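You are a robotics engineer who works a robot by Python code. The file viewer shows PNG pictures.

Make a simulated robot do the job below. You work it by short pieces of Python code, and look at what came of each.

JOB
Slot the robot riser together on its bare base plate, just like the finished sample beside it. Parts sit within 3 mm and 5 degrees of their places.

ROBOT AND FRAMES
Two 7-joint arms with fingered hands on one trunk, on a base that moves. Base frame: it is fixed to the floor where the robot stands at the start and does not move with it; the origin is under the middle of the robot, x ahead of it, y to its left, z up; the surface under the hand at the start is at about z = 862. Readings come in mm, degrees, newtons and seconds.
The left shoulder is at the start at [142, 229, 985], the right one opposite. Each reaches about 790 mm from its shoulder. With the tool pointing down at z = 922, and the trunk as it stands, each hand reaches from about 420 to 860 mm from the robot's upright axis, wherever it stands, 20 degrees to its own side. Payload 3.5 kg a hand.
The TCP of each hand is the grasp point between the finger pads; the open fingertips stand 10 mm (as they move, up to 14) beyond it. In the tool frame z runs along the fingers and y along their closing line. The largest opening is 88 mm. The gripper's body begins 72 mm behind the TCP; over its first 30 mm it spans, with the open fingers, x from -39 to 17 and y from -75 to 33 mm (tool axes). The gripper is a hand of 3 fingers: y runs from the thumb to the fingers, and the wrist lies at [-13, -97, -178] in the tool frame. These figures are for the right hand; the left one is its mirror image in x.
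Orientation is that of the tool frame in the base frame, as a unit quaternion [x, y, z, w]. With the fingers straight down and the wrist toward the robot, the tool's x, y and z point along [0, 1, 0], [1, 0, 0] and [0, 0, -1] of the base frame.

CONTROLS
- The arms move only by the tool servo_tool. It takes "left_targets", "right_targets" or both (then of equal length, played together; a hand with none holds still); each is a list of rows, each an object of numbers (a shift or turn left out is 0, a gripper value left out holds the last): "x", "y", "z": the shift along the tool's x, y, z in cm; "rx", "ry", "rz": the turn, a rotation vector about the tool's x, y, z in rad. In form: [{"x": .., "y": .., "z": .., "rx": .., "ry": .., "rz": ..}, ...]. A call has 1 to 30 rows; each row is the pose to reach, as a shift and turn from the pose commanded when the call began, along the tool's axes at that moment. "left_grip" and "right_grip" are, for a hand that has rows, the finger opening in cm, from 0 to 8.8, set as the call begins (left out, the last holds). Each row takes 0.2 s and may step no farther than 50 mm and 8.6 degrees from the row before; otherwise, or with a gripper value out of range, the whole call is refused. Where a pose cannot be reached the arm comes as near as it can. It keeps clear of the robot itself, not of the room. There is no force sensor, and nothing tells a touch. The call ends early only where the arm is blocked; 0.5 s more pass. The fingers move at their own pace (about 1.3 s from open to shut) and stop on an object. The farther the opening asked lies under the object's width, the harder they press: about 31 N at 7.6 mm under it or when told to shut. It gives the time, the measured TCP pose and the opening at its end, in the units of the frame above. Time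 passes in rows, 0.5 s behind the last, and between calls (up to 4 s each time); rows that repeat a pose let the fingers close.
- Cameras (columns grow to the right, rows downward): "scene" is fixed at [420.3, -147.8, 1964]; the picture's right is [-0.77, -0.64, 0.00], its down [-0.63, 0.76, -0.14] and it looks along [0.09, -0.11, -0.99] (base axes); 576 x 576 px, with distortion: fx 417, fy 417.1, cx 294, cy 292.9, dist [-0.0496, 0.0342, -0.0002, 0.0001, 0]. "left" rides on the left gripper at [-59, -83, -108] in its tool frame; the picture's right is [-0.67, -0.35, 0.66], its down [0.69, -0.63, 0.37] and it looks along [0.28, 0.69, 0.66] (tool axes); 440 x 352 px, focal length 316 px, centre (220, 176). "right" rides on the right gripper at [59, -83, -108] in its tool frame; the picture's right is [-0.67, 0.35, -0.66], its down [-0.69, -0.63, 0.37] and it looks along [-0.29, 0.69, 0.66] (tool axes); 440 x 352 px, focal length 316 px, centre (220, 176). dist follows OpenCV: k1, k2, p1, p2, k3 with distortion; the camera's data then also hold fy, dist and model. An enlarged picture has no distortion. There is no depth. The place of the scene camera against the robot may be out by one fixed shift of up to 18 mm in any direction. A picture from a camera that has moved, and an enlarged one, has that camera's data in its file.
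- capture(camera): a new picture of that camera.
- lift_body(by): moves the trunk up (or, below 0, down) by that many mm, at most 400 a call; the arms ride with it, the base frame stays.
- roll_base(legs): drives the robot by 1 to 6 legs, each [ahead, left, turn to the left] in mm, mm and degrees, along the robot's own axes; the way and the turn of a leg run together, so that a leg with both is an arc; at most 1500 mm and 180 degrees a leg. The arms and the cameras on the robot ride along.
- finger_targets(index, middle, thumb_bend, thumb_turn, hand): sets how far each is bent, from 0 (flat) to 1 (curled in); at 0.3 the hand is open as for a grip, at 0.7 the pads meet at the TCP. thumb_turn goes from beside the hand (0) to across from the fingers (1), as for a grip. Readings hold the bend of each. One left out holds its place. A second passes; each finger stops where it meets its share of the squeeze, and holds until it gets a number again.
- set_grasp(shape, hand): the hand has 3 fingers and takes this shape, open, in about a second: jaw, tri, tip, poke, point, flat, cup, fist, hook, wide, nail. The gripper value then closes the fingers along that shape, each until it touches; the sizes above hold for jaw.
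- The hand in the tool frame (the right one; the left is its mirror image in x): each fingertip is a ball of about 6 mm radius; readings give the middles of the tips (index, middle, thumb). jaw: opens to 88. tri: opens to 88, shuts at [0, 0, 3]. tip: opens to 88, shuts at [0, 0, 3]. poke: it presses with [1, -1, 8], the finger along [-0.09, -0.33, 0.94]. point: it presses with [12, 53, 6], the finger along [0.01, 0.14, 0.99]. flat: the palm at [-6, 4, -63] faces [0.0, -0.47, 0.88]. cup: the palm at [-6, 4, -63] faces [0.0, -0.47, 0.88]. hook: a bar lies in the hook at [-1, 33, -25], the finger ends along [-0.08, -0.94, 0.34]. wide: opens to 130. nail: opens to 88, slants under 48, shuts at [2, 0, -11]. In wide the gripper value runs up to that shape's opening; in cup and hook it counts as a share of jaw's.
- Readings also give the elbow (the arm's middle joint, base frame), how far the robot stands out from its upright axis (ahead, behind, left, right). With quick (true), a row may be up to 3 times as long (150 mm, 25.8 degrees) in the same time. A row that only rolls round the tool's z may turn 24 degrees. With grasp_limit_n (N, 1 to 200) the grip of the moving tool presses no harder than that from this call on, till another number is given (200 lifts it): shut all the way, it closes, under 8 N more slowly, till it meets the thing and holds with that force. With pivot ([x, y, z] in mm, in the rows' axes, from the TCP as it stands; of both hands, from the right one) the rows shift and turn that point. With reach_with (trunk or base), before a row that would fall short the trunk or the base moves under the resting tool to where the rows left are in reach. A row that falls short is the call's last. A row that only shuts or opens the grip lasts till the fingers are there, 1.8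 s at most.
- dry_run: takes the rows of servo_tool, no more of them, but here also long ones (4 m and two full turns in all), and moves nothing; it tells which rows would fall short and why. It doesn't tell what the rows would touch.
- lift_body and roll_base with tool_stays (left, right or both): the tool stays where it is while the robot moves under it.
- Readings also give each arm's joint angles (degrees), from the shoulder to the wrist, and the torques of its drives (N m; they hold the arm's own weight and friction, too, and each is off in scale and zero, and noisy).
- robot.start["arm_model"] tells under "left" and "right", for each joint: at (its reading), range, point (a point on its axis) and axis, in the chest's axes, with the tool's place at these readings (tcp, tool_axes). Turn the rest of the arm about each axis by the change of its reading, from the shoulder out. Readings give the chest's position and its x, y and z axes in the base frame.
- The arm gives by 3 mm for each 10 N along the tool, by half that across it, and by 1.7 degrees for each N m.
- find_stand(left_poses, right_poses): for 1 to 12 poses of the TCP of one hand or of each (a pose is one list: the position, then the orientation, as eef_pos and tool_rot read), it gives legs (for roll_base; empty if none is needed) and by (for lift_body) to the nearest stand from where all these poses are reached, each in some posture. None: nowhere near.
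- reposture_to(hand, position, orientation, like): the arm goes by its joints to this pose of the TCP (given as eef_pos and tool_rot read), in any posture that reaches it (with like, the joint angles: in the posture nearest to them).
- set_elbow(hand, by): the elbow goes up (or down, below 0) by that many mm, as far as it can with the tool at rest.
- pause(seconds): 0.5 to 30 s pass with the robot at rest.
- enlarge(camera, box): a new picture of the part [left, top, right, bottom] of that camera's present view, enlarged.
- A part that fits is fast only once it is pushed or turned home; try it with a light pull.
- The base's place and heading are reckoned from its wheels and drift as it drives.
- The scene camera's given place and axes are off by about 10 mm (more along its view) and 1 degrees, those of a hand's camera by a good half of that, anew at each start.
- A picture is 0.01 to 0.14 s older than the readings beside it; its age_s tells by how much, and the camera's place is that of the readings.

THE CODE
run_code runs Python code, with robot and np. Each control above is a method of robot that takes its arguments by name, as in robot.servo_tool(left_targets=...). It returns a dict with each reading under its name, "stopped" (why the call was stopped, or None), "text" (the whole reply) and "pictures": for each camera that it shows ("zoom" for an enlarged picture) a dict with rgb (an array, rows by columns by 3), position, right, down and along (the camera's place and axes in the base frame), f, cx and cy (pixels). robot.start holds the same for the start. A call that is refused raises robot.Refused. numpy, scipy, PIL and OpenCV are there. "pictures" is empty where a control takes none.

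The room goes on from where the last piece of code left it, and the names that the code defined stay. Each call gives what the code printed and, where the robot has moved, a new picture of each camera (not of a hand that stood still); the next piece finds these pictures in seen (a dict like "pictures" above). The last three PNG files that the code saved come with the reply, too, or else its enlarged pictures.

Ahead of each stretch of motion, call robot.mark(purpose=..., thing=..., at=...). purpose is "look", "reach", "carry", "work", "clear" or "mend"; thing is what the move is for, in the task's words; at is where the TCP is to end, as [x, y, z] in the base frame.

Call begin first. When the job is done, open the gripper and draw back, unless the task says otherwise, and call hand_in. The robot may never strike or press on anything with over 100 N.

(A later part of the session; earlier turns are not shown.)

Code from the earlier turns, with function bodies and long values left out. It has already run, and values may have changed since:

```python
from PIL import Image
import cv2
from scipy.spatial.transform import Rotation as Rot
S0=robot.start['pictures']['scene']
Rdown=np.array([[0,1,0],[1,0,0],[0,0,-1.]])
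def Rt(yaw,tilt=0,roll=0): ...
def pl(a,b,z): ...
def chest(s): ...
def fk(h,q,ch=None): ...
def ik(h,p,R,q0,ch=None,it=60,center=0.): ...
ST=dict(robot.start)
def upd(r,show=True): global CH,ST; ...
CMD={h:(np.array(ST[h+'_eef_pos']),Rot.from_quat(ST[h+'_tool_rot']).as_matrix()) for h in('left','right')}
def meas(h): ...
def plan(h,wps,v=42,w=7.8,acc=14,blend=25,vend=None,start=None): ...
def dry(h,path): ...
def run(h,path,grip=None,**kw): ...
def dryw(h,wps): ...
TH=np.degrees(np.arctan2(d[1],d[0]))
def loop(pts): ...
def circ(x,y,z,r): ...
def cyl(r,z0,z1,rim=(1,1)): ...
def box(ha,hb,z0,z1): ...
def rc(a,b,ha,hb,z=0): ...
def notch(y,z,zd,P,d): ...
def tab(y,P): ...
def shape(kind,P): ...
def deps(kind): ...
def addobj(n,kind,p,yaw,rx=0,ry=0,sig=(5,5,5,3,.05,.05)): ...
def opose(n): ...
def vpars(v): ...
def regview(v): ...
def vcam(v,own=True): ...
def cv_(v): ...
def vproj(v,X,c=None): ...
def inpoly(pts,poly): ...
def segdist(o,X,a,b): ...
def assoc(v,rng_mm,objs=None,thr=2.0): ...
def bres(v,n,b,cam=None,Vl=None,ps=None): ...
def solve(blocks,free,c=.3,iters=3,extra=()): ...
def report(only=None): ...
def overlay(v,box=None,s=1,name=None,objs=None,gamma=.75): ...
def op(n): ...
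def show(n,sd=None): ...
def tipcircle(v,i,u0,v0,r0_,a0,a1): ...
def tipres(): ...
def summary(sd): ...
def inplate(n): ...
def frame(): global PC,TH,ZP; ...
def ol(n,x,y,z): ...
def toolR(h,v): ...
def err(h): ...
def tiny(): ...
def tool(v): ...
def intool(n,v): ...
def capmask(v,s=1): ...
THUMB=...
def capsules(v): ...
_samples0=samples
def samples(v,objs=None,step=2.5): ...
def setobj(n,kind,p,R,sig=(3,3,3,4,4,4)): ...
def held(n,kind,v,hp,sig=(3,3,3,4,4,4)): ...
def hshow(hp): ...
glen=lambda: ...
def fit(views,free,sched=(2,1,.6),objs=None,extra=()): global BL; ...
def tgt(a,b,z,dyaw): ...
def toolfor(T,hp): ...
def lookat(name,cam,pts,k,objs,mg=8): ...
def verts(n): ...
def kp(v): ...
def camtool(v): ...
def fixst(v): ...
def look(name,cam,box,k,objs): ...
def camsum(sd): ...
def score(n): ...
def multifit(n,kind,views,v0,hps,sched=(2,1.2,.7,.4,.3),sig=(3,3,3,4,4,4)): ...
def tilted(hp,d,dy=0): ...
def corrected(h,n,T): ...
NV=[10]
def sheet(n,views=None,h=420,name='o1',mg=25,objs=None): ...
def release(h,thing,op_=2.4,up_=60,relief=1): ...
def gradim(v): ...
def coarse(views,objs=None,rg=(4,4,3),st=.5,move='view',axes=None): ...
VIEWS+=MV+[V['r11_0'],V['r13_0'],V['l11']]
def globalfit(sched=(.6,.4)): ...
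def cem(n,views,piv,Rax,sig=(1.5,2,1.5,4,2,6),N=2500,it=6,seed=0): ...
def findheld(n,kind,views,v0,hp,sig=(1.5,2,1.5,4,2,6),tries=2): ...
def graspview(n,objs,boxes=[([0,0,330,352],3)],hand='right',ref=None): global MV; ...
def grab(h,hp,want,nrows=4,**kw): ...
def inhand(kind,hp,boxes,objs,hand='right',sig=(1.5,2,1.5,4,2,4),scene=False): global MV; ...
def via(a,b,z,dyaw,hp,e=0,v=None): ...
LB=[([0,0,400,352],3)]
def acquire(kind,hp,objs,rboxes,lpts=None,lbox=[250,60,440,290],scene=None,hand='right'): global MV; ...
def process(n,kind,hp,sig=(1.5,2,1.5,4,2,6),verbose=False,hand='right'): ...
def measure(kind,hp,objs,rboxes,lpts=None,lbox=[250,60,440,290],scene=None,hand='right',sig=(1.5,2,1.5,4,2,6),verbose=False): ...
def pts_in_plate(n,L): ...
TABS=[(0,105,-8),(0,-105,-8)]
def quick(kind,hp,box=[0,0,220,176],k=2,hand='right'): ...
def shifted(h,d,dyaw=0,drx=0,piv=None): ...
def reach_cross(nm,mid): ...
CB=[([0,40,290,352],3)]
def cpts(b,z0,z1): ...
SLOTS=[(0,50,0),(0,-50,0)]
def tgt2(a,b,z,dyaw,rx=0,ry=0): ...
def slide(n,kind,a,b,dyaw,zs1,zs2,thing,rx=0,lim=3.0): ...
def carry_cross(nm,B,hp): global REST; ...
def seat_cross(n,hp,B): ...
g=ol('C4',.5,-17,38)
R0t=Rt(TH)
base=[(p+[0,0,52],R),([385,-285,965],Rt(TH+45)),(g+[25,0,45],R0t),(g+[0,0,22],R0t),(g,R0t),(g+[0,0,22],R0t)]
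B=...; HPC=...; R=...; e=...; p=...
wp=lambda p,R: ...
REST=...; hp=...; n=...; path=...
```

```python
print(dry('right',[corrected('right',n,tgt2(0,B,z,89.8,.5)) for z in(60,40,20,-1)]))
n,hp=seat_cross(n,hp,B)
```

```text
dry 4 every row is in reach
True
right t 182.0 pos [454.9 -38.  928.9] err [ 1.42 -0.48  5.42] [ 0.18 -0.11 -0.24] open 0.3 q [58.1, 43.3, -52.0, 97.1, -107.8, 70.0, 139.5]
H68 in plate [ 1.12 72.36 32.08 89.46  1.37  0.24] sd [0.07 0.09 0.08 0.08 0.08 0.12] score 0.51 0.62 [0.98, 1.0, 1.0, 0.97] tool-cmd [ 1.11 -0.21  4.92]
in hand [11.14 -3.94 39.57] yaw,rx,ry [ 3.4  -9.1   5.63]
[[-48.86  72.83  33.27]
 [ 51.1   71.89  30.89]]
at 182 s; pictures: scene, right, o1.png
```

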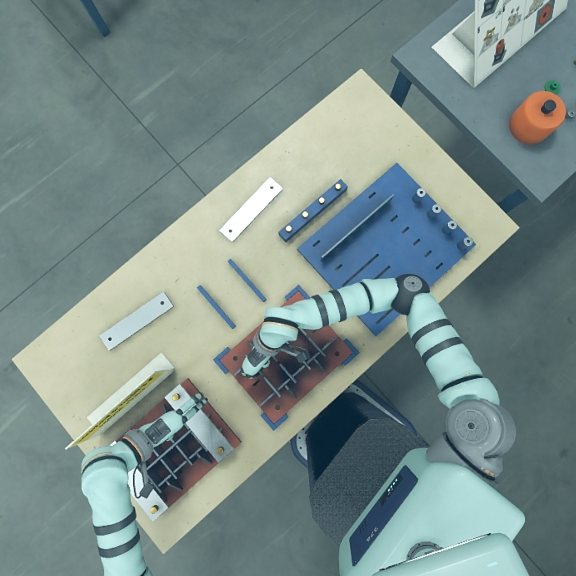

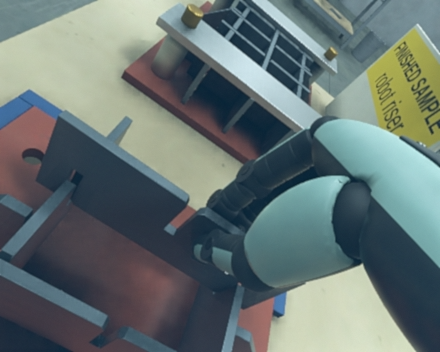

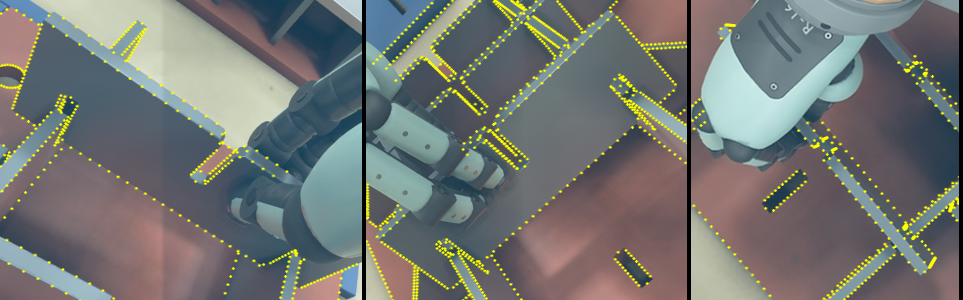

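```python
slide(n,'cross',0.3,B,90,(31,29.5,27.5,25.5,23,20,16),(11,6,2,-1.3),'cross rib',rx=0)
n,hp=measure('cross',hp,REST,CB,lpts=cpts(B,0,60),lbox=[240,30,440,290],scene=True,sig=(1,1,2,2,2,2));print(pts_in_plate(n,SLOTS));tiny()
g=ol('L2',0,1,37);p,R=CMD['right'];R0t=Rt(TH)
HPL=(np.array([0,-4.2,38.2]),Rdown@Rot.from_euler('ZXY',[-1,1.8,4],degrees=True).as_matrix())
dryw('right',[(p+[0,0,52],R),([480,-260,972],Rt(TH+45)),(g+[0,0,50],R0t),(g,R0t),(g+[0,0,60],R0t),via(60,-200,80,0,HPL),via(0,0,76,0,HPL),via(0,0,0,0,HPL)])
```

```text
right t 183.9 pos [453.  -34.2 910.9] err [0.7  0.73 3.1 ] [-0.06 -0.24 -0.14] open 0.3 q [56.6, 42.4, -53.1, 97.1, -109.6, 67.8, 139.1]
held back by -1.8
right t 184.9 pos [453.5 -34.9 896.1] err [1.2  0.03 5.6 ] [ 0.03 -0.36 -0.27] open 0.3 q [55.4, 41.5, -53.6, 95.5, -109.7, 66.6, 137.7]
H69 in plate [-0.12 74.77 -0.04 89.9   0.02  0.46] sd [0.07 0.11 0.08 0.08 0.08 0.13] score 0.49 0.62 [0.98, 0.99, 1.0, 0.98] tool-cmd [0.67 0.3  5.91]
in hand [11.29 -4.3  39.22] yaw,rx,ry [ 3.33 -8.95  6.06]
[[-50.12  74.85  -0.02]
 [ 49.88  74.68  -0.05]]
right hand would fall short: row 6, 7, 8 (row 6: joint 5, 7 at its end (1 is at the shoulder); short by 138.0 mm and 3.0 degrees; another posture of the arm reaches the last pose; with reach_with the robot looks for a place from which the rows are in reach)
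at 185 s; pictures: scene, right, none.png
```

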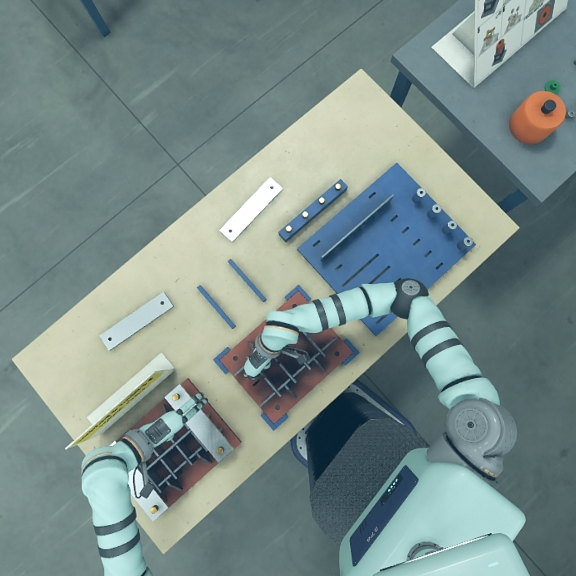

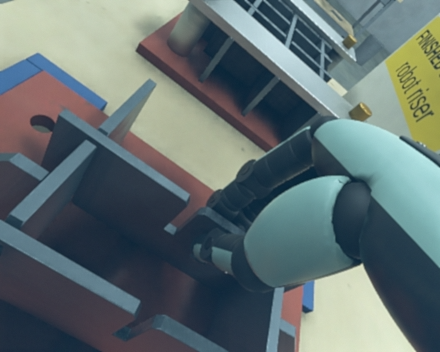

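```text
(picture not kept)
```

```python
setobj('X4@','cross',*tgt(0,74.8,0,89.9),sig=(.5,.5,.1,.5,.05,.5));REST+=['X4@']
q0,_=ik('right',p+[0,0,110],R,ST['right_joint angles'])
ph=g+[0,0,100];q1,e1=ik('right',ph,R0t,[35,88,-40,98,85,-50,45]);print(q0,q1,e1)
for t in np.linspace(0,1,11):
    a,Ra,pts,_=fk('right',q0*(1-t)+q1*t);print(round(t,1),a.round(0),Ra[:,2],(a+Ra@[59,-83,-108]).round(0),pts[3].round(0),pts[5].round(0))
```

```text
[  64.4    45.94  -49.05  100.76 -105.93   75.5   142.67] [ 35.13  97.12 -38.26  99.35  91.11 -53.76  47.92] 0.06331766211463273
0.0 [ 452.  -35. 1001.] [-0.14  0.12 -0.98] [ 392. -117. 1109.] [ 308. -385. 1112.] [ 469. -153. 1164.]
0.1 [ 456.  -39. 1026.] [-0.13  0.36 -0.92] [ 398. -146. 1109.] [ 291. -411. 1113.] [ 474. -193. 1156.]
0.2 [ 476.  -52. 1058.] [-0.06  0.57 -0.82] [ 405. -171. 1112.] [ 273. -434. 1117.] [ 475. -233. 1148.]
0.3 [ 509.  -80. 1089.] [ 0.09  0.71 -0.7 ] [ 416. -193. 1116.] [ 253. -456. 1124.] [ 473. -272. 1143.]
0.4 [ 549. -126. 1110.] [ 0.29  0.74 -0.6 ] [ 432. -217. 1122.] [ 232. -475. 1132.] [ 468. -310. 1140.]
0.5 [ 587. -190. 1117.] [ 0.47  0.67 -0.57] [ 450. -246. 1126.] [ 211. -491. 1143.] [ 459. -346. 1139.]
0.6 [ 612. -264. 1106.] [ 0.6   0.51 -0.62] [ 465. -282. 1125.] [ 190. -505. 1156.] [ 449. -380. 1141.]
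0.7 [ 615. -340. 1081.] [ 0.6   0.32 -0.73] [ 473. -321. 1120.] [ 170. -516. 1171.] [ 436. -411. 1146.]
0.8 [ 594. -408. 1049.] [ 0.49  0.15 -0.86] [ 468. -360. 1112.] [ 150. -524. 1189.] [ 423. -440. 1153.]
0.9 [ 550. -460. 1019.] [ 0.27  0.04 -0.96] [ 449. -394. 1105.] [ 132. -529. 1207.] [ 408. -466. 1164.]
1.0 [ 491. -491.  998.] [ 0.  0. -1.] [ 419. -419. 1106.] [ 114. -531. 1228.] [ 394. -488. 1176.]
at 185 s; pictures: none, as the robot has not moved
```

```python
release('right','cross rib',up_=90)
e=np.array([-.5,0,3.]);ph=g-e+[0,0,80];q1,e1=ik('right',ph,R0t,[35,88,-40,98,85,-50,45])
robot.mark(purpose='reach',thing='middle long rib',at=g.tolist())
r=upd(robot.reposture_to(hand='right',position=ph.tolist(),orientation=Rot.from_matrix(R0t).as_quat().tolist(),like=q1.tolist()))
print(ST['clock'],ST['right_eef_pos'],ph,ST['right_joint angles']);CMD['right']=(ph,R0t)
if np.linalg.norm(meas('right')[0]-ph)<6:
    run('right',plan('right',[(g-e+[0,0,20],R0t,28),(g-e,R0t,14)]));hp=graspview('L2',REST)
    p,R=CMD['right'];dryw('right',[(p+[0,0,30],R),via(80,-300,75,0,HPL),via(0,0,76,0,HPL),via(0,0,0,0,HPL)])
tiny()
```

```text
right t 186.9 pos [452.6 -34.3 984.6] err [0.3  0.63 3.1 ] [-0.07 -0.24 -0.25] open 24.9 q [63.1, 45.6, -49.7, 101.3, -107.2, 74.0, 143.2]
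190.4 [493.4, -490.9, 975.2] [ 491.94 -491.1   975.28] [33.2, 96.3, -38.5, 99.8, 87.9, -51.3, 49.1]
right t 192.0 pos [ 492.8 -490.5  895.5] err [0.86 0.6  0.22] [ 0.32 -0.03 -0.05] open 25.0 q [28.8, 87.5, -41.1, 95.6, 75.0, -45.2, 51.2]
view corr [-0.2  -0.22 -0.67  0.03  0.07 -0.01] n 427 med 0.06 score 0.67
tool-cmd [ 1.03  0.04 -0.06] [0.37 0.17 0.13]
in hand [-1.48 -1.25 33.94] yaw,rx,ry [-0.08 -0.33 -0.42]
every row is in reach
at 192 s; pictures: scene, right, none.png
```

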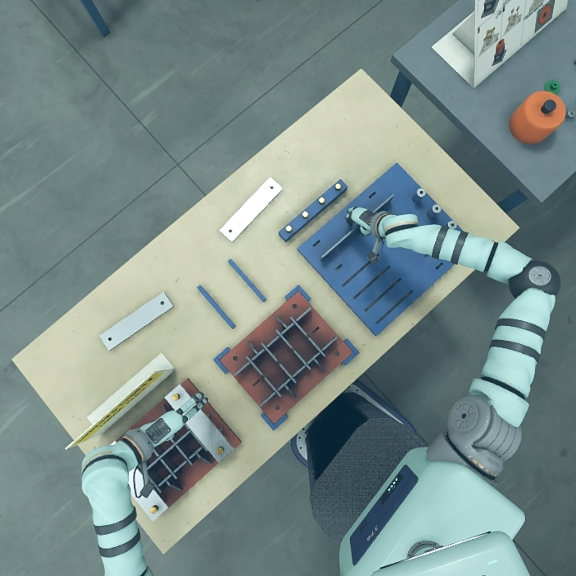

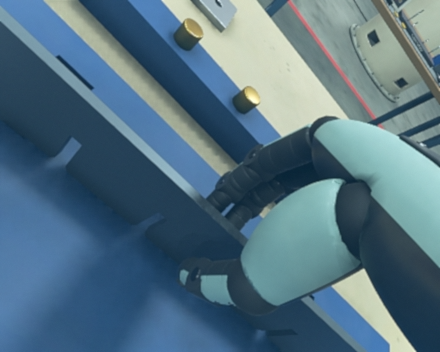

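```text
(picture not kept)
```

```python
grab('right',hp,[-.7,-1,36.5],nrows=6);REST=[x for x in REST if x!='L2'];p,R=CMD['right'];hp=HPL;e=np.array([0,1,1.])
robot.mark(purpose='carry',thing='middle long rib',at=pl(0,0,ZP+37).tolist())
path=plan('right',[(p+[0,0,16],R,8),(p+[0,0,45],R,20),via(85,-300,78,0,hp),via(0,-10,78,0,hp,e),via(0,0,63,0,hp,e,12)],v=34,acc=9,blend=12)
def lpts(a,z0,z1): return [pl(a+t,s*132,ZP+z) for s in(-1,1) for z in(z0,z1) for t in(-8,8)]
MS=[(0,y,0) for y in(75,25,-25,-75)]
if dry('right',path):
    run('right',path);print(ST['right_fingertips'],ST['right_elbow'])
    n,hp=measure('mid',hp,REST,LB,lpts=lpts(0,45,115),lbox=[220,30,440,290],scene=True,sig=(1.5,2,1.5,4,2,4));print(pts_in_plate(n,MS));sheet(n,[MV[0],MV[2],MV[3]],h=380)
```

```text
right t 194.2 pos [ 492.4 -492.8  897.2] err [ 0.84 -0.98 -0.64] [ 0.32 -0.03 -0.05] open 0.0 q [28.8, 87.9, -41.0, 95.7, 75.4, -45.1, 51.0]
[[5.2, 5.4, 3.1], [-9.3, 6.3, 3.1], [-0.2, -6.0, 2.5]]
dry 19 every row is in reach
right t 199.2 pos [ 426.7 -102.9  961. ] err [1.41 2.6  1.28] [-0.    0.33  0.06] open 0.1 q [63.9, 44.4, -62.6, 130.4, 82.5, -135.2, 143.0]
[[5.2, 5.4, 3.1], [-9.1, 5.4, 3.6], [-0.2, -6.0, 2.5]] [305.9, -382.0, 1096.8]
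H71 in plate [ 1.77  2.34 65.23  0.41 -1.02 -0.02] sd [0.05 0.1  0.15 0.03 0.06 0.06] score 0.42 0.58 [1.0, 0.99, 1.0, 0.99] tool-cmd [0.9  1.97 1.28]
in hand [ 1.15 -2.71 36.31] yaw,rx,ry [-0.64  0.85  3.53]
[[  1.23  77.33  63.89]
 [  1.59  27.34  64.78]
 [  1.95 -22.65  65.67]
 [  2.3  -72.64  66.56]]
at 199 s; pictures: scene, right, o1.png
```

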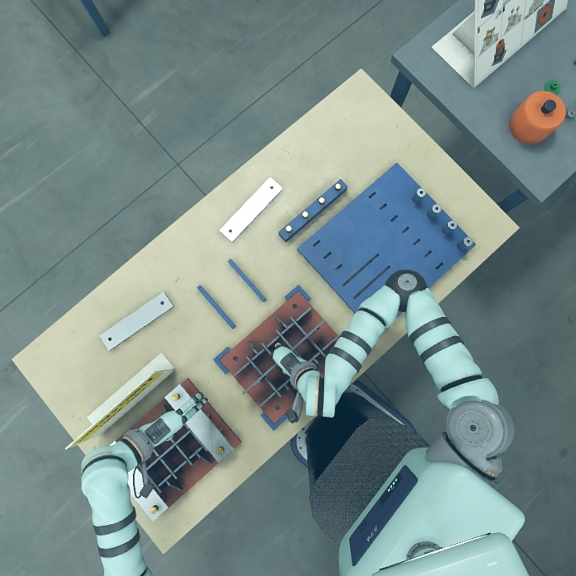

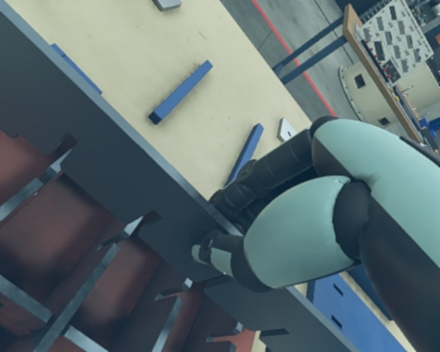

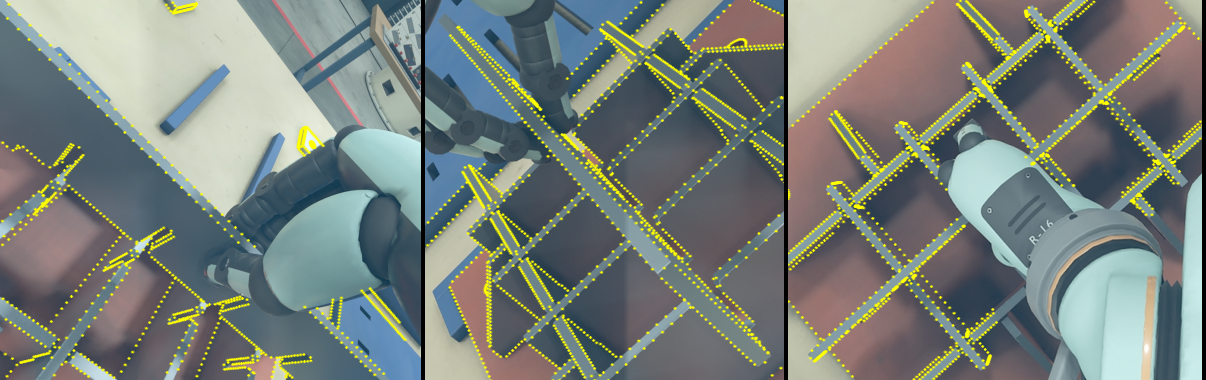

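```python
for x in('X1@','X2@','X3@','X4@'): print(x,inplate(x))
run('right',[corrected('right',n,tgt2(.25,-.3,z,0)) for z in(62,58,54.5,51,47,42,37,33)])
n,hp=measure('mid',hp,REST,LB,lpts=lpts(0,15,85),lbox=[220,30,440,290],scene=True,sig=(1,1,1,2,1.5,2));print(pts_in_plate(n,MS));sheet(n,[MV[0],MV[2],MV[3]],h=300)
```

```text
X1@ [  0.67 -75.03  -0.05  89.91  -0.     0.13]
X2@ [  0.57 -25.56  -0.    89.77  -0.     0.17]
X3@ [ 0.36 24.31 -0.03 89.95 -0.    0.09]
X4@ [-0.05 74.92  0.02 89.93 -0.    0.37]
right t 201.2 pos [ 424.  -108.6  927. ] err [ 0.76 -0.12 -0.45] [ 0.02 -0.02 -0.06] open 0.1 q [58.3, 44.4, -64.5, 129.6, 71.9, -129.5, 139.2]
H72 in plate [ 0.1  -2.91 30.98  0.25 -0.63 -0.64] sd [0.05 0.09 0.11 0.03 0.06 0.06] score 0.46 0.56 [1.0, 0.99, 1.0, 0.98] tool-cmd [-0.01 -0.18 -0.62]
in hand [ 0.71 -2.47 36.42] yaw,rx,ry [-0.28  0.16  3.12]
[[ -0.22  72.09  30.15]
 [ -0.01  22.09  30.7 ]
 [  0.21 -27.91  31.26]
 [  0.43 -77.9   31.81]]
at 201 s; pictures: scene, right, o1.png
```

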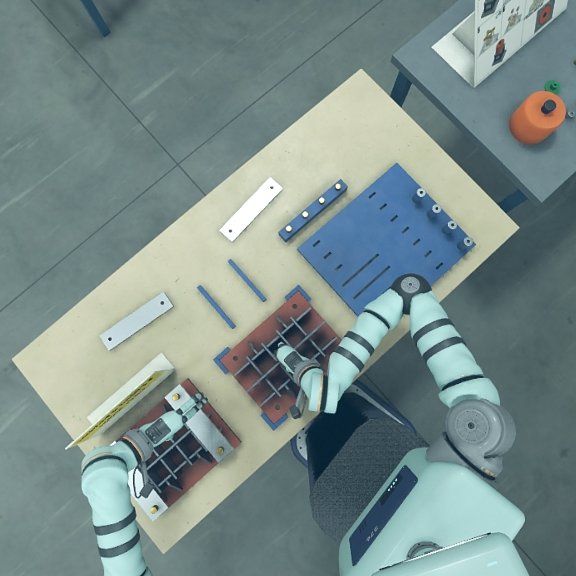

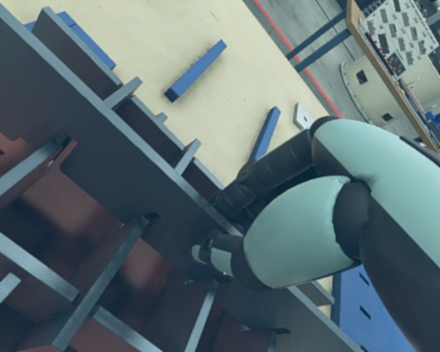

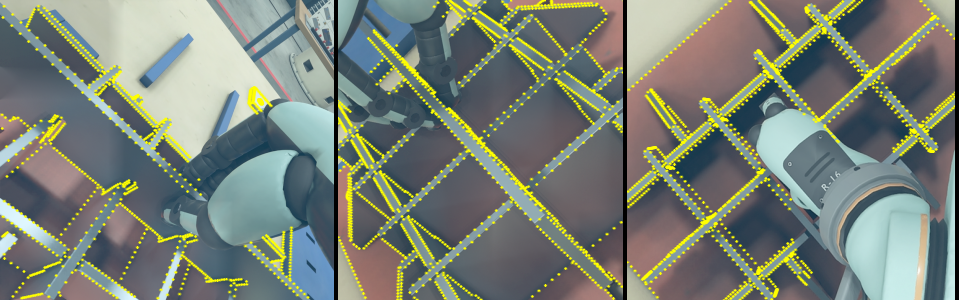

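```python
run('right',[corrected('right',n,tgt2(.2,b,z,0)) for b,z in((-1.3,30.5),(-1,29),(-1,27),(-.9,25),(-.9,22.5),(-.8,19.5))])
n,hp=measure('mid',hp,REST,LB,lpts=lpts(0,5,75),lbox=[220,30,440,290],scene=True,sig=(1,1,1.5,2,1.5,2));print(pts_in_plate(n,MS+TABS));tiny()
```

```text
right t 202.7 pos [ 424.5 -108.   916.7] err [ 0.47 -1.11  0.74] [0.17 0.19 0.22] open 0.2 q [57.0, 44.2, -64.6, 128.4, 69.4, -126.5, 137.1]
H73 in plate [ 0.02 -0.28 20.55 -0.17  0.94 -0.05] sd [0.05 0.1  0.11 0.03 0.07 0.06] score 0.49 0.57 [1.0, 0.99, 1.0, 0.98] tool-cmd [-0.08 -0.27  0.47]
in hand [ 1.34 -2.43 36.47] yaw,rx,ry [-0.76  1.08  2.87]
[[   0.25   74.71   21.78]
 [   0.1    24.72   20.96]
 [  -0.05  -25.28   20.14]
 [  -0.21  -75.27   19.32]
 [   0.35  104.84   14.28]
 [  -0.29 -105.13   10.83]]
at 203 s; pictures: scene, right, none.png
```

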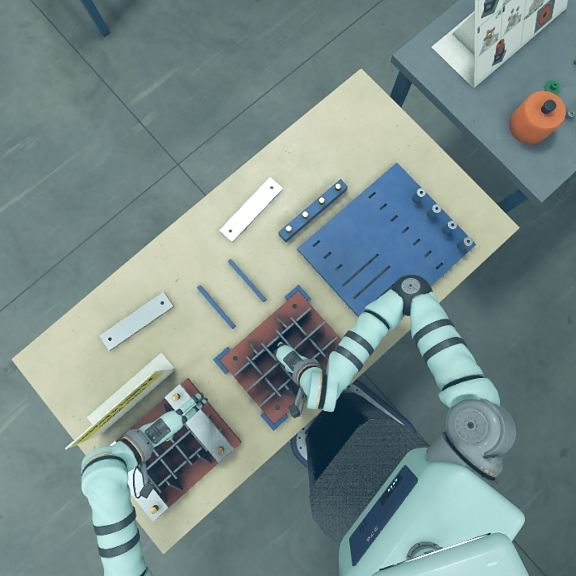

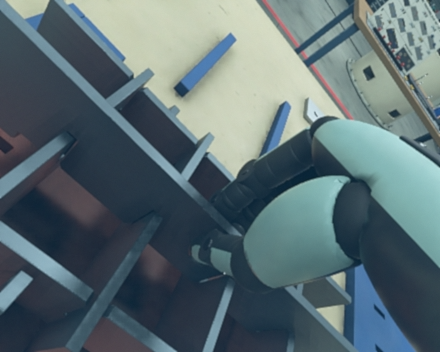

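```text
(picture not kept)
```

```python
slide(n,'mid',0,-.15,0,(18,14,10.5,8.5,6.5,4),(1.5,-1.5),'middle long rib',rx=.1,lim=2.5)
n,hp=measure('mid',hp,REST,LB,lpts=lpts(0,-5,60),lbox=[220,30,440,290],scene=True,sig=(1,1,2,2,1.5,2));print(pts_in_plate(n,TABS));sheet(n,[MV[0],MV[2],MV[3]],h=300)
```

```text
right t 204.2 pos [ 423.9 -105.7  899.4] err [-0.25  0.54 -0.02] [0.18 0.07 0.02] open 0.2 q [55.6, 43.3, -66.2, 126.9, 65.9, -124.8, 135.9]
held back by -0.5
right t 204.9 pos [ 423.7 -107.   895.1] err [-0.45 -0.76  1.18] [ 0.1  -0.01  0.01] open 0.6 q [55.2, 43.1, -66.6, 126.4, 64.8, -124.1, 135.5]
H74 in plate [-0.4  -0.35  0.08  0.01 -0.01 -0.09] sd [0.06 0.11 0.11 0.03 0.07 0.08] score 0.58 0.57 [1.0, 1.0, 1.0, 0.99] tool-cmd [-0.49 -0.39  1.91]
in hand [ 1.26 -2.54 36.32] yaw,rx,ry [-0.54  0.86  2.95]
[[  -0.41  104.65   -7.94]
 [  -0.36 -105.35   -7.91]]
at 205 s; pictures: scene, right, o1.png
```

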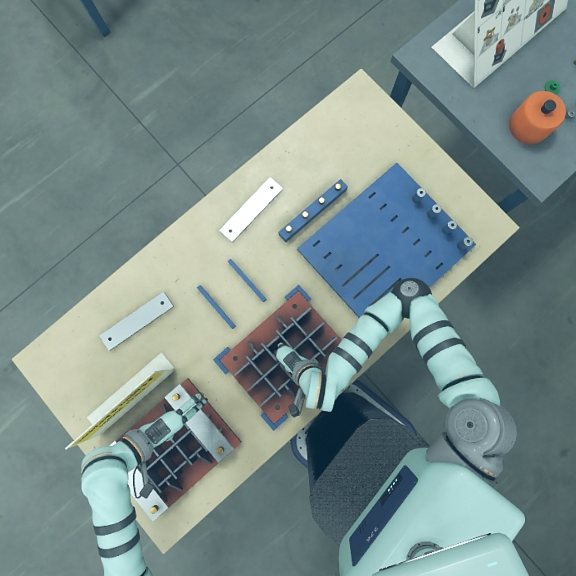

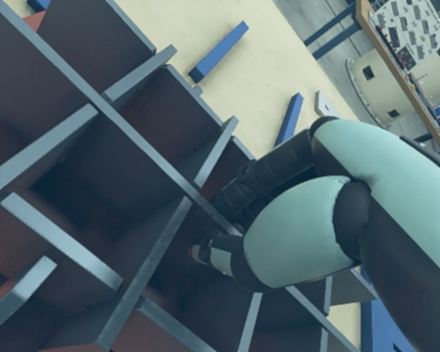

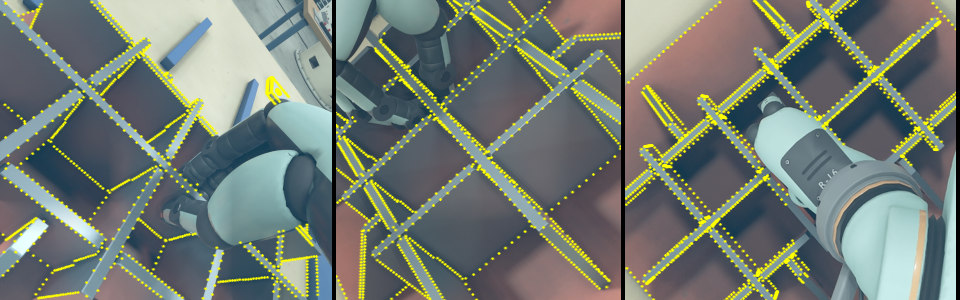

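```python
setobj('LM@','mid',*tgt(-.3,-.35,0,0),sig=(.5,.5,.1,.3,.05,.5));REST+=['LM@']
VIEWS+=[v for v in MV]
p,R=CMD['right'];zt=ZP+38
for nm,(a,b,y) in zip(('P1','P2','P3','P4'),((85,-105,80),(-85,-105,100),(85,105,80),(-85,105,85))):
    g=ol(nm,0,0,38);print(nm,g,end=' ')
    dryw('right',[(p+[0,0,50],R),(g+[0,0,45],R0t),(g,R0t),(g+[0,0,30],R0t),(pl(20,-400,zt+70),Rt(TH+20)),(pl(a,b-20,zt+72),Rt(TH+y)),(pl(a,b,zt+60),Rt(TH+y,-5)),(pl(a,b,zt),Rt(TH+y,-5))])
tiny()
```

```text
P1 [ 415.7  -672.33  898.9 ] every row is in reach
P2 [ 356.41 -662.37  899.42] every row is in reach
P3 [ 297.23 -652.69  899.09] every row is in reach
P4 [ 237.93 -642.89  898.88] right hand would fall short: row 2 (row 2: joint 4 at its end (1 is at the shoulder); short by 413.0 mm and 2.0 degrees; another posture of the arm reaches the last pose; with reach_with the robot looks for a place from which the rows are in reach)
at 205 s; pictures: scene, none.png
```

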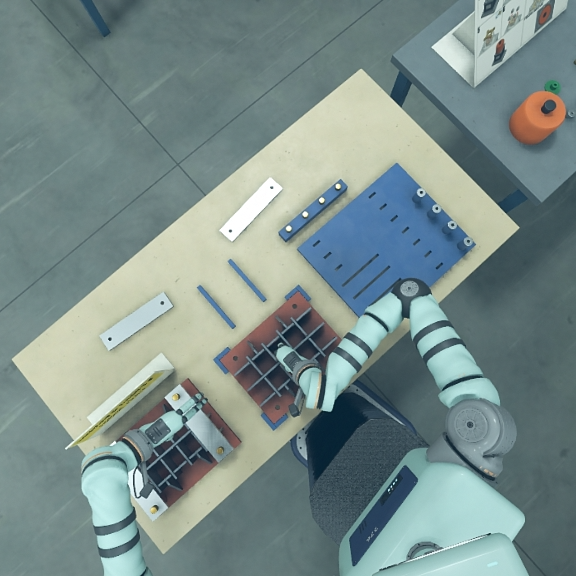

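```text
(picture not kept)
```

```python
release('right','middle long rib',up_=45)
def reach_post(nm,mid,e=np.array([0,0,0.])):
    g=ol(nm,0,0,36)+R0t@[1.5,0,0]
    robot.mark(purpose='reach',thing='post',at=g.tolist())
    path=plan('right',mid+[(g-e+[0,0,50],R0t),(g-e+[0,0,24],R0t,25),(g-e,R0t,14)],blend=18)
    if dry('right',path):
        run('right',path,grip=4.2);print(ST['right_elbow'],ST['right_fingertips']);return graspview(nm,REST)
hp=reach_post('P1',[([440,-400,965],R0t)]);overlay(MV[0],None,.6,'o1');
```

```text
right t 206.6 pos [ 423.5 -106.1  941.9] err [-0.65  0.14  1.98] [ 0.1  -0.01  0.01] open 24.2 q [59.9, 44.1, -62.6, 129.7, 76.8, -131.9, 140.2]
dry 19 every row is in reach
right t 211.4 pos [ 415.  -670.3  897. ] err [-0.95  0.55  0.1 ] [-0.09 -0.07  0.2 ] open 41.5 q [20.6, 97.1, -49.1, 69.7, 139.0, -29.9, -22.4]
[92.3, -536.3, 1206.7] [[5.3, 26.7, 3.2], [-9.3, 27.3, 2.5], [0.5, -27.7, 0.9]]
view corr [-0.79 -1.16 -0.64  0.    0.02 -0.02] n 158 med 0.04 score 0.27
tool-cmd [-0.78 -0.45  0.01] [-0.15  0.09  0.21]
in hand [-0.83  0.73 36.02] yaw,rx,ry [-0.18  0.17 -0.06]
at 211 s; pictures: scene, right, o1.png
```

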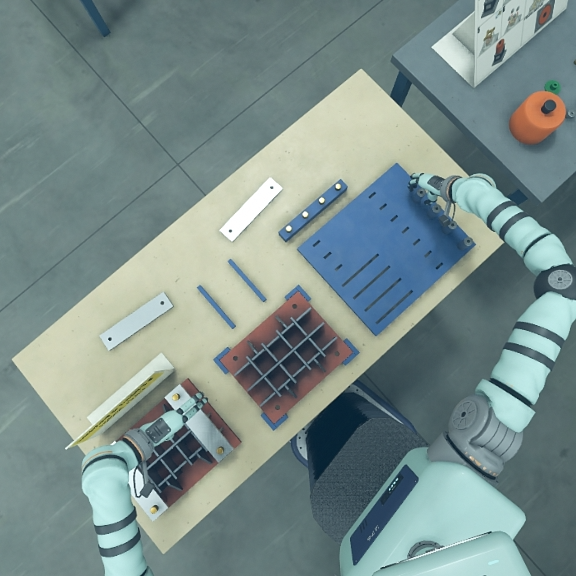

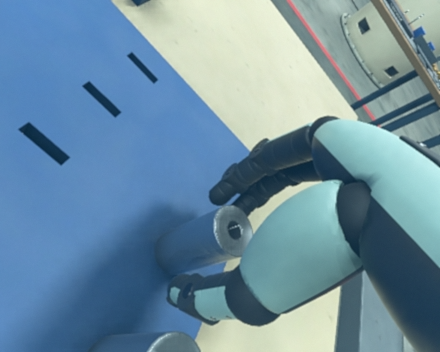

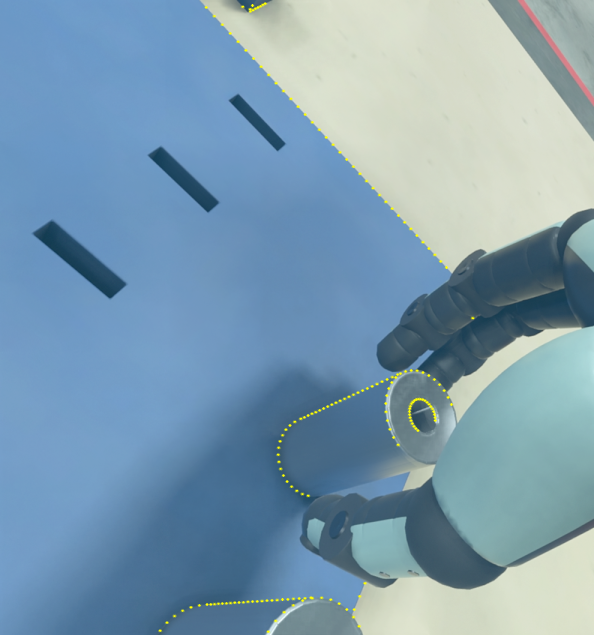

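```python
hp=grab('right',hp,[-1.5,.2,36],nrows=6);REST=[x for x in REST if x!='P1'];p,R=CMD['right']
robot.mark(purpose='carry',thing='post',at=pl(85,-105,ZP+36).tolist())
run('right',plan('right',[(p+[0,0,14],R,8),(p+[0,0,36],R,20)],acc=10));print(ST['right_fingertips'],ST['right_opening'])
NV[0]+=1;n=f'H{NV[0]}';v=look(f'r{NV[0]}_0','right',[130,190,277,307],3,REST+[n]);MV=[v];held(n,'post',v,hp)
Image.fromarray(capmask(v,2)).save('o1.png')
```

```text
right t 213.5 pos [ 415.6 -670.1  897.1] err [-0.99  0.18  0.21] [-0.09 -0.07  0.2 ] open 13.1 q [20.8, 97.1, -49.2, 69.8, 138.7, -29.8, -22.1]
[[3.9, 11.2, 3.3], [-11.1, 12.8, 3.2], [1.8, -12.4, 2.0]]
right t 215.0 pos [ 416.8 -671.1  934. ] err [ 0.21 -0.82  1.11] [ 0.07 -0.09  0.04] open 6.1 q [21.3, 101.4, -48.0, 71.8, 140.3, -33.2, -19.4]
[[3.4, -4.0, -2.7], [-8.8, 7.8, 1.5], [-3.2, 3.2, -3.9]] 6.1
at 215 s; pictures: scene, right, o1.png
```

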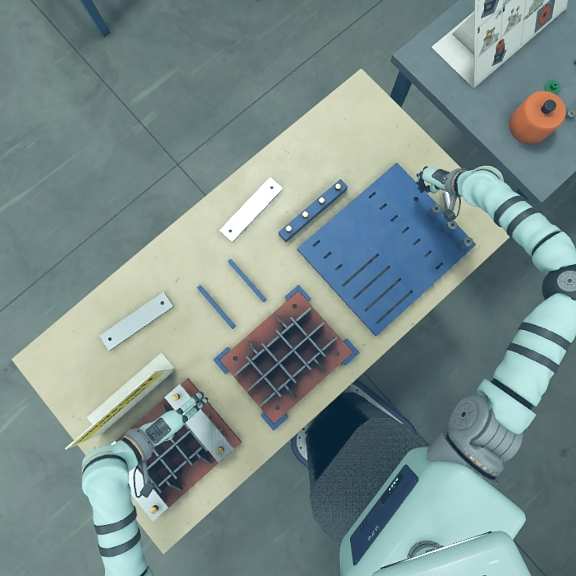

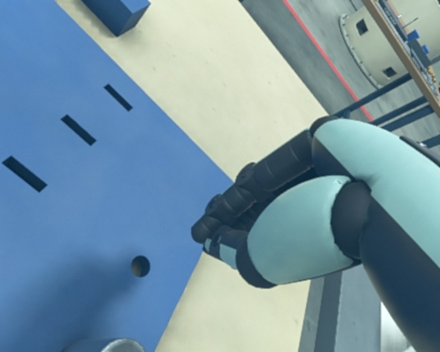

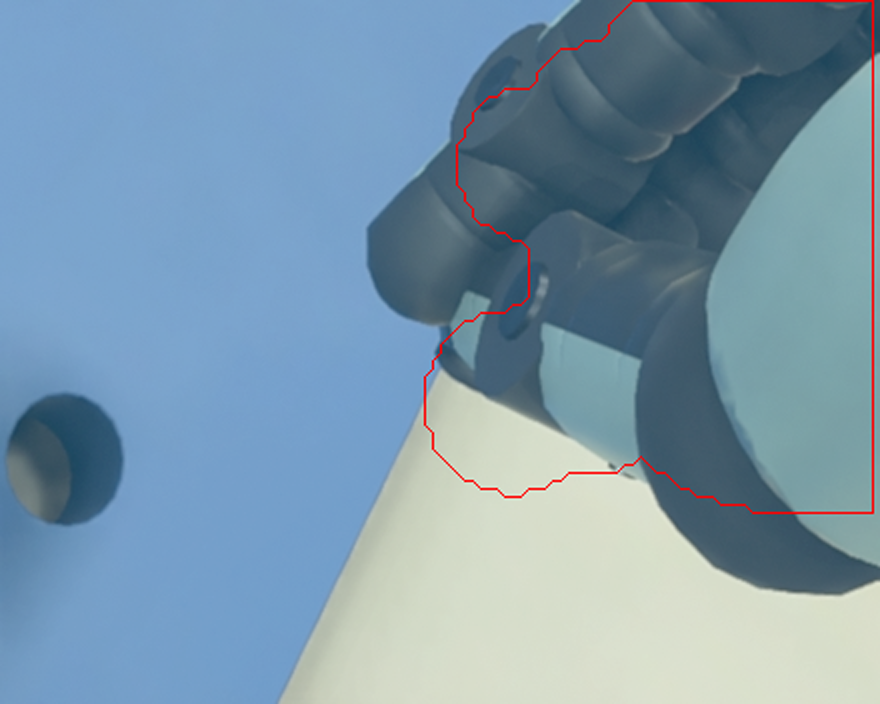

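```python
p=robot.enlarge(camera='scene',box=[380,130,530,280])['pictures']['zoom'];Image.fromarray(p['rgb']).resize((864,864),Image.BICUBIC).save('o1.png')
p=robot.capture(camera='scene')['pictures']['scene'];d=np.abs(cv2.GaussianBlur(p['rgb'],(0,0),1).astype(int)-cv2.GaussianBlur(S0['rgb'],(0,0),1).astype(int)).max(2)
Image.fromarray(np.hstack([p['rgb'],np.repeat(np.clip(d*4,0,255).astype(np.uint8)[...,None],3,2)])).save('o2.png')
p=robot.enlarge(camera='left',box=[130,0,350,176])['pictures']['zoom'];Image.fromarray(p['rgb']).resize((880,704),Image.BICUBIC).save('o3.png')
```

```text
at 215 s; pictures: o1.png, o2.png, o3.png
```

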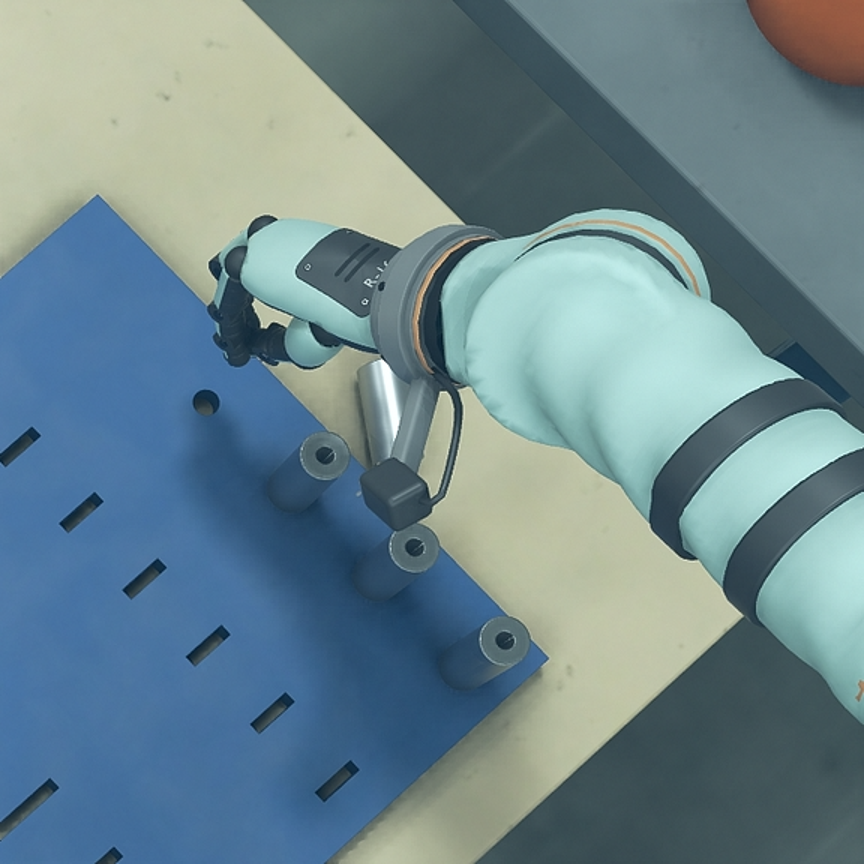

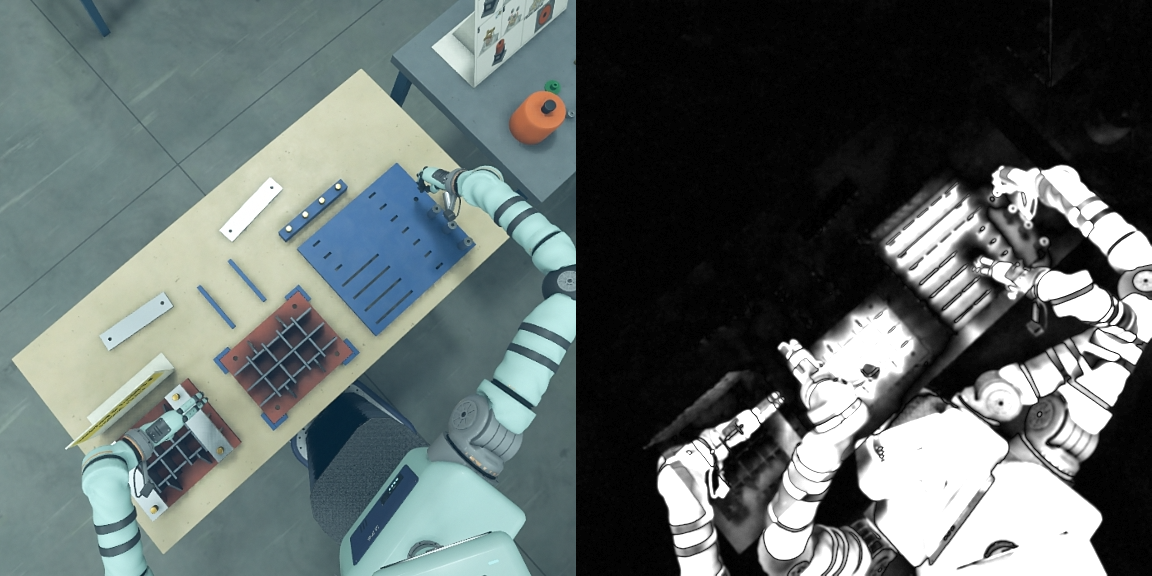

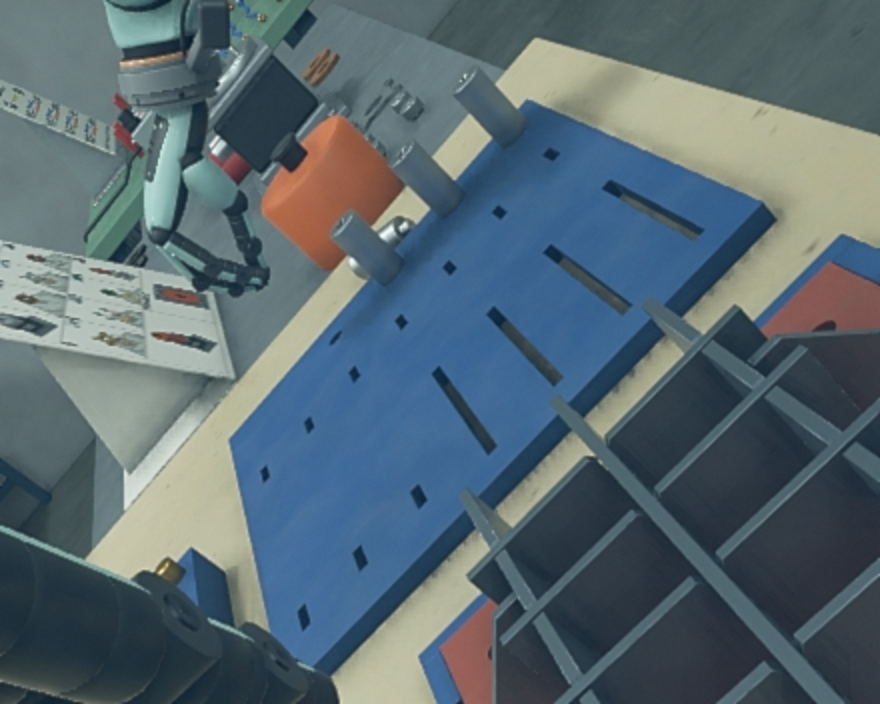

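```python
p,R=CMD['right']
hp=reach_post('P2',[(p+[-12,2,12],R0t)],e=np.array([-.3,-.5,.3]))
def gentle(h,hp,want,op_,nrows=6,**kw):
    p,R=CMD[h];p=p+R@(hp[0]-np.array(want,float))
    run(h,[(p,R)]*nrows,grip=op_,**kw);print(ST[h+'_fingertips'],ST[h+'_bend']);return (np.array(want,float),hp[1])
tiny()
```

```text
dry 7 every row is in reach
right t 218.0 pos [ 358.  -658.2  897.7] err [1.05 2.19 0.58] [ 0.01  0.16 -0.05] open 41.6 q [-18.9, 74.3, 18.8, 80.9, 100.6, -54.3, 0.6]
[2.4, -534.3, 1121.1] [[5.6, 25.9, 3.3], [-9.3, 27.3, 4.3], [0.3, -27.7, 2.1]]
view corr [-0.79 -0.49  0.08 -0.05 -0.04  0.  ] n 134 med 0.04 score 0.35
tool-cmd [0.66 2.   0.7 ] [0.06 0.23 0.17]
in hand [-4.14 -0.4  36.4 ] yaw,rx,ry [-0.15 -0.03 -0.23]
at 218 s; pictures: scene, right, none.png
```

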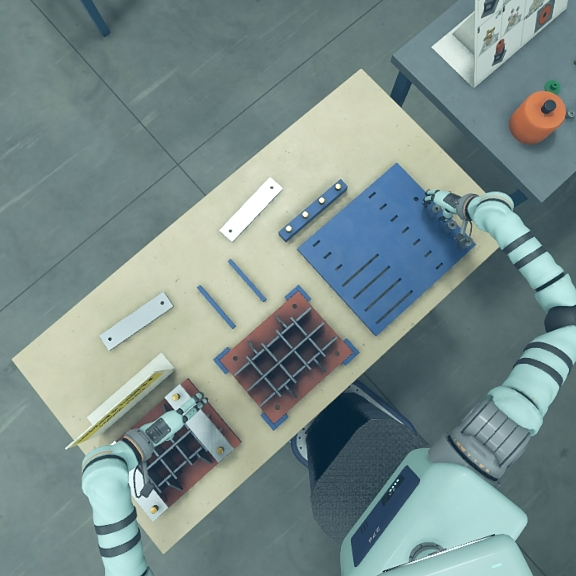

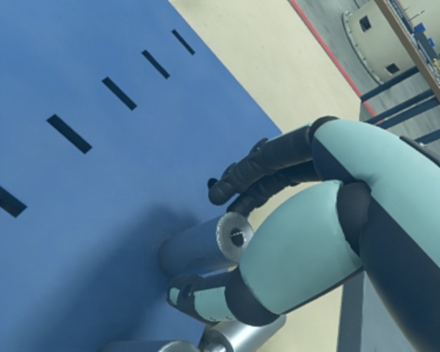

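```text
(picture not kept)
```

```python
hp=gentle('right',hp,[-2.2,-.3,36],1.9,grasp_limit_n=12)
REST=[x for x in REST if x!='P2']
def holdview(kind,hp,box=[130,190,277,307],k=3,sig=(1.5,1.5,1,4,4,.1)):
    NV[0]+=1;n=f'H{NV[0]}';v=look(f'r{NV[0]}_0','right',box,k,REST+[n]);global MV;MV=[v]
    b=findheld(n,kind,[v],v,hp,sig);hq=intool(n,v);print('score',round(b[0],2),np.array(list(b[2].values())));hshow(hq);return n,hq
n,hq=holdview('post',hp);overlay(MV[0],None,1.6,'o1',[n]);
```

```text
right t 219.6 pos [ 356.6 -661.2  898. ] err [0.06 1.09 1.28] [ 0.    0.   -0.05] open 19.7 q [-18.7, 74.1, 18.9, 80.3, 101.0, -54.5, -0.2]
[[5.4, 13.4, 3.0], [-9.2, 15.1, 2.7], [0.5, -16.3, 1.7]] [0.63, 0.62, 0.61, 1.0]
score 0.37 [0.5  0.44 1.   3.99 0.34 0.56]
in hand [-1.37 -0.03 35.  ] yaw,rx,ry [-0.18 -0.31 -0.72]
at 220 s; pictures: scene, right, o1.png
```

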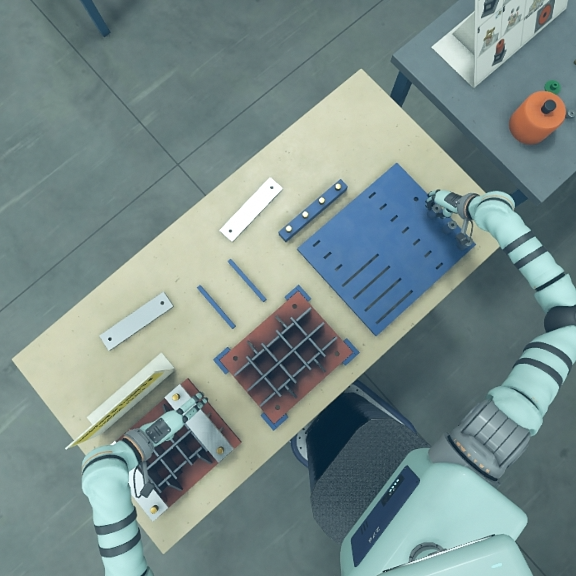

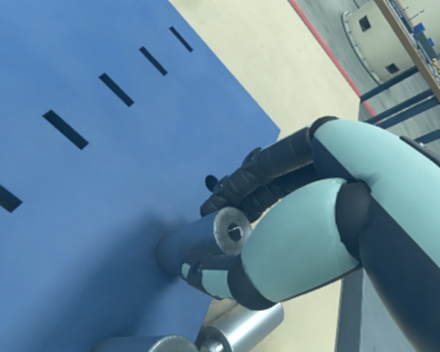

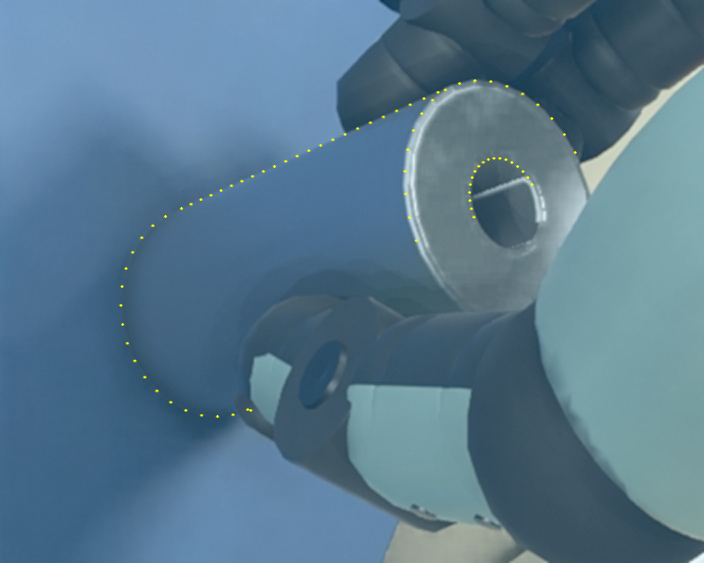

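```python
THUMB20=np.array([(177.5,265),(180,255),(192,249.5),(207,250),(215,254),(239,253),(240,249),(249,233),(262,215),(275,203),(300,186),(345,175),(440,130),(440,352),(380,330),(360,275),(262,312),(246,309),(233,303),(221,303),(187,287),(178,279)])
def capsules(v):
    s=v['st'];out=[]
    for h in('left','right'):
        p=np.array(s[h+'_eef_pos']);R=Rot.from_quat(s[h+'_tool_rot']).as_matrix();m=np.array([1 if h=='right' else -1,1,1]);T=lambda x:p+R@(np.array(x)*m)
        f=np.array(s[h+'_fingertips'])*m;own=h==v['cam'];o=s[h+'_opening']
        for i in(0,1):
            t=f[i]+[0,max(0,9.5-f[i][1]) if o<5 else 2,0];k=f[i]*[1,.75,1]+[0,20,-30];out+=[(T(t),T(k),6.5),(T(k),T([f[i][0]*1.2,18,-66]),9)]
        if not(own and o<23):
            t=f[2]-[0,max(0,9.5+f[2][1]),0];k=f[2]*[1,.75,1]+[0,-12,-26];out+=[(T(t),T(k),7),(T(k),T([2,-20,-62]),12)]
        out+=[(T([-2,5,-75]),T([-8,-45,-125]),22)]
        if not own:
            pts=fk(h,s[h+'_joint angles'],chest(s))[2]
            out+=[(T([-8,-50,-130]),T([-13,-97,-178]),42),(T([-13,-97,-178]),pts[5],50),(pts[5],pts[3],50),(pts[3],pts[1],60),(T([10,-70,-130]),T([62,-92,-118]),24)]
    return out
def samples(v,objs=None,step=2.5):
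    S=_samples0(v,objs,step)
    if v['cam']!='scene' and v['st'][v['cam']+'_opening']<23:
        y=-v['st'][v['cam']+'_fingertips'][2][1];w=np.clip((y-6)/10.3,0,1.2)
        Ts=[THUMB] if w<.25 else ([THUMB20] if w>.8 else [THUMB+np.array([-9,24])*w])
        for T in Ts:
            T=T if v['cam']=='right' else T*[-1,1]+[440,0];poly=(T-[220,176])/316*v['f']+[v['cx'],v['cy']]
            for n in list(S):
                ok=~inpoly(S[n]['uv'],poly)
                if ok.any(): S[n]={k:x[ok] for k,x in S[n].items()}
                else: del S[n]
    return S
p,R=CMD['right'];robot.mark(purpose='carry',thing='post',at=pl(85,-105,ZP+36).tolist())
run('right',plan('right',[(p+[0,0,22],R,7)],acc=6));print(ST['right_fingertips'])
n,hp=holdview('post',hp);overlay(MV[0],None,1.3,'o1',[n]);
```

```text
right t 220.9 pos [ 356.  -659.9  919.9] err [-0.54  2.39  1.18] [ 0.    0.   -0.05] open 16.3 q [-21.2, 76.2, 22.0, 81.7, 103.0, -56.1, 1.3]
[[4.8, 13.2, 3.1], [-9.4, 14.3, 2.8], [0.2, -14.5, 3.3]]
score 0.17 [0.71 0.63 1.2  3.99 0.64 0.83]
in hand [-0.55 -1.71 35.92] yaw,rx,ry [-0.18  0.25  2.58]
at 221 s; pictures: scene, right, o1.png
```

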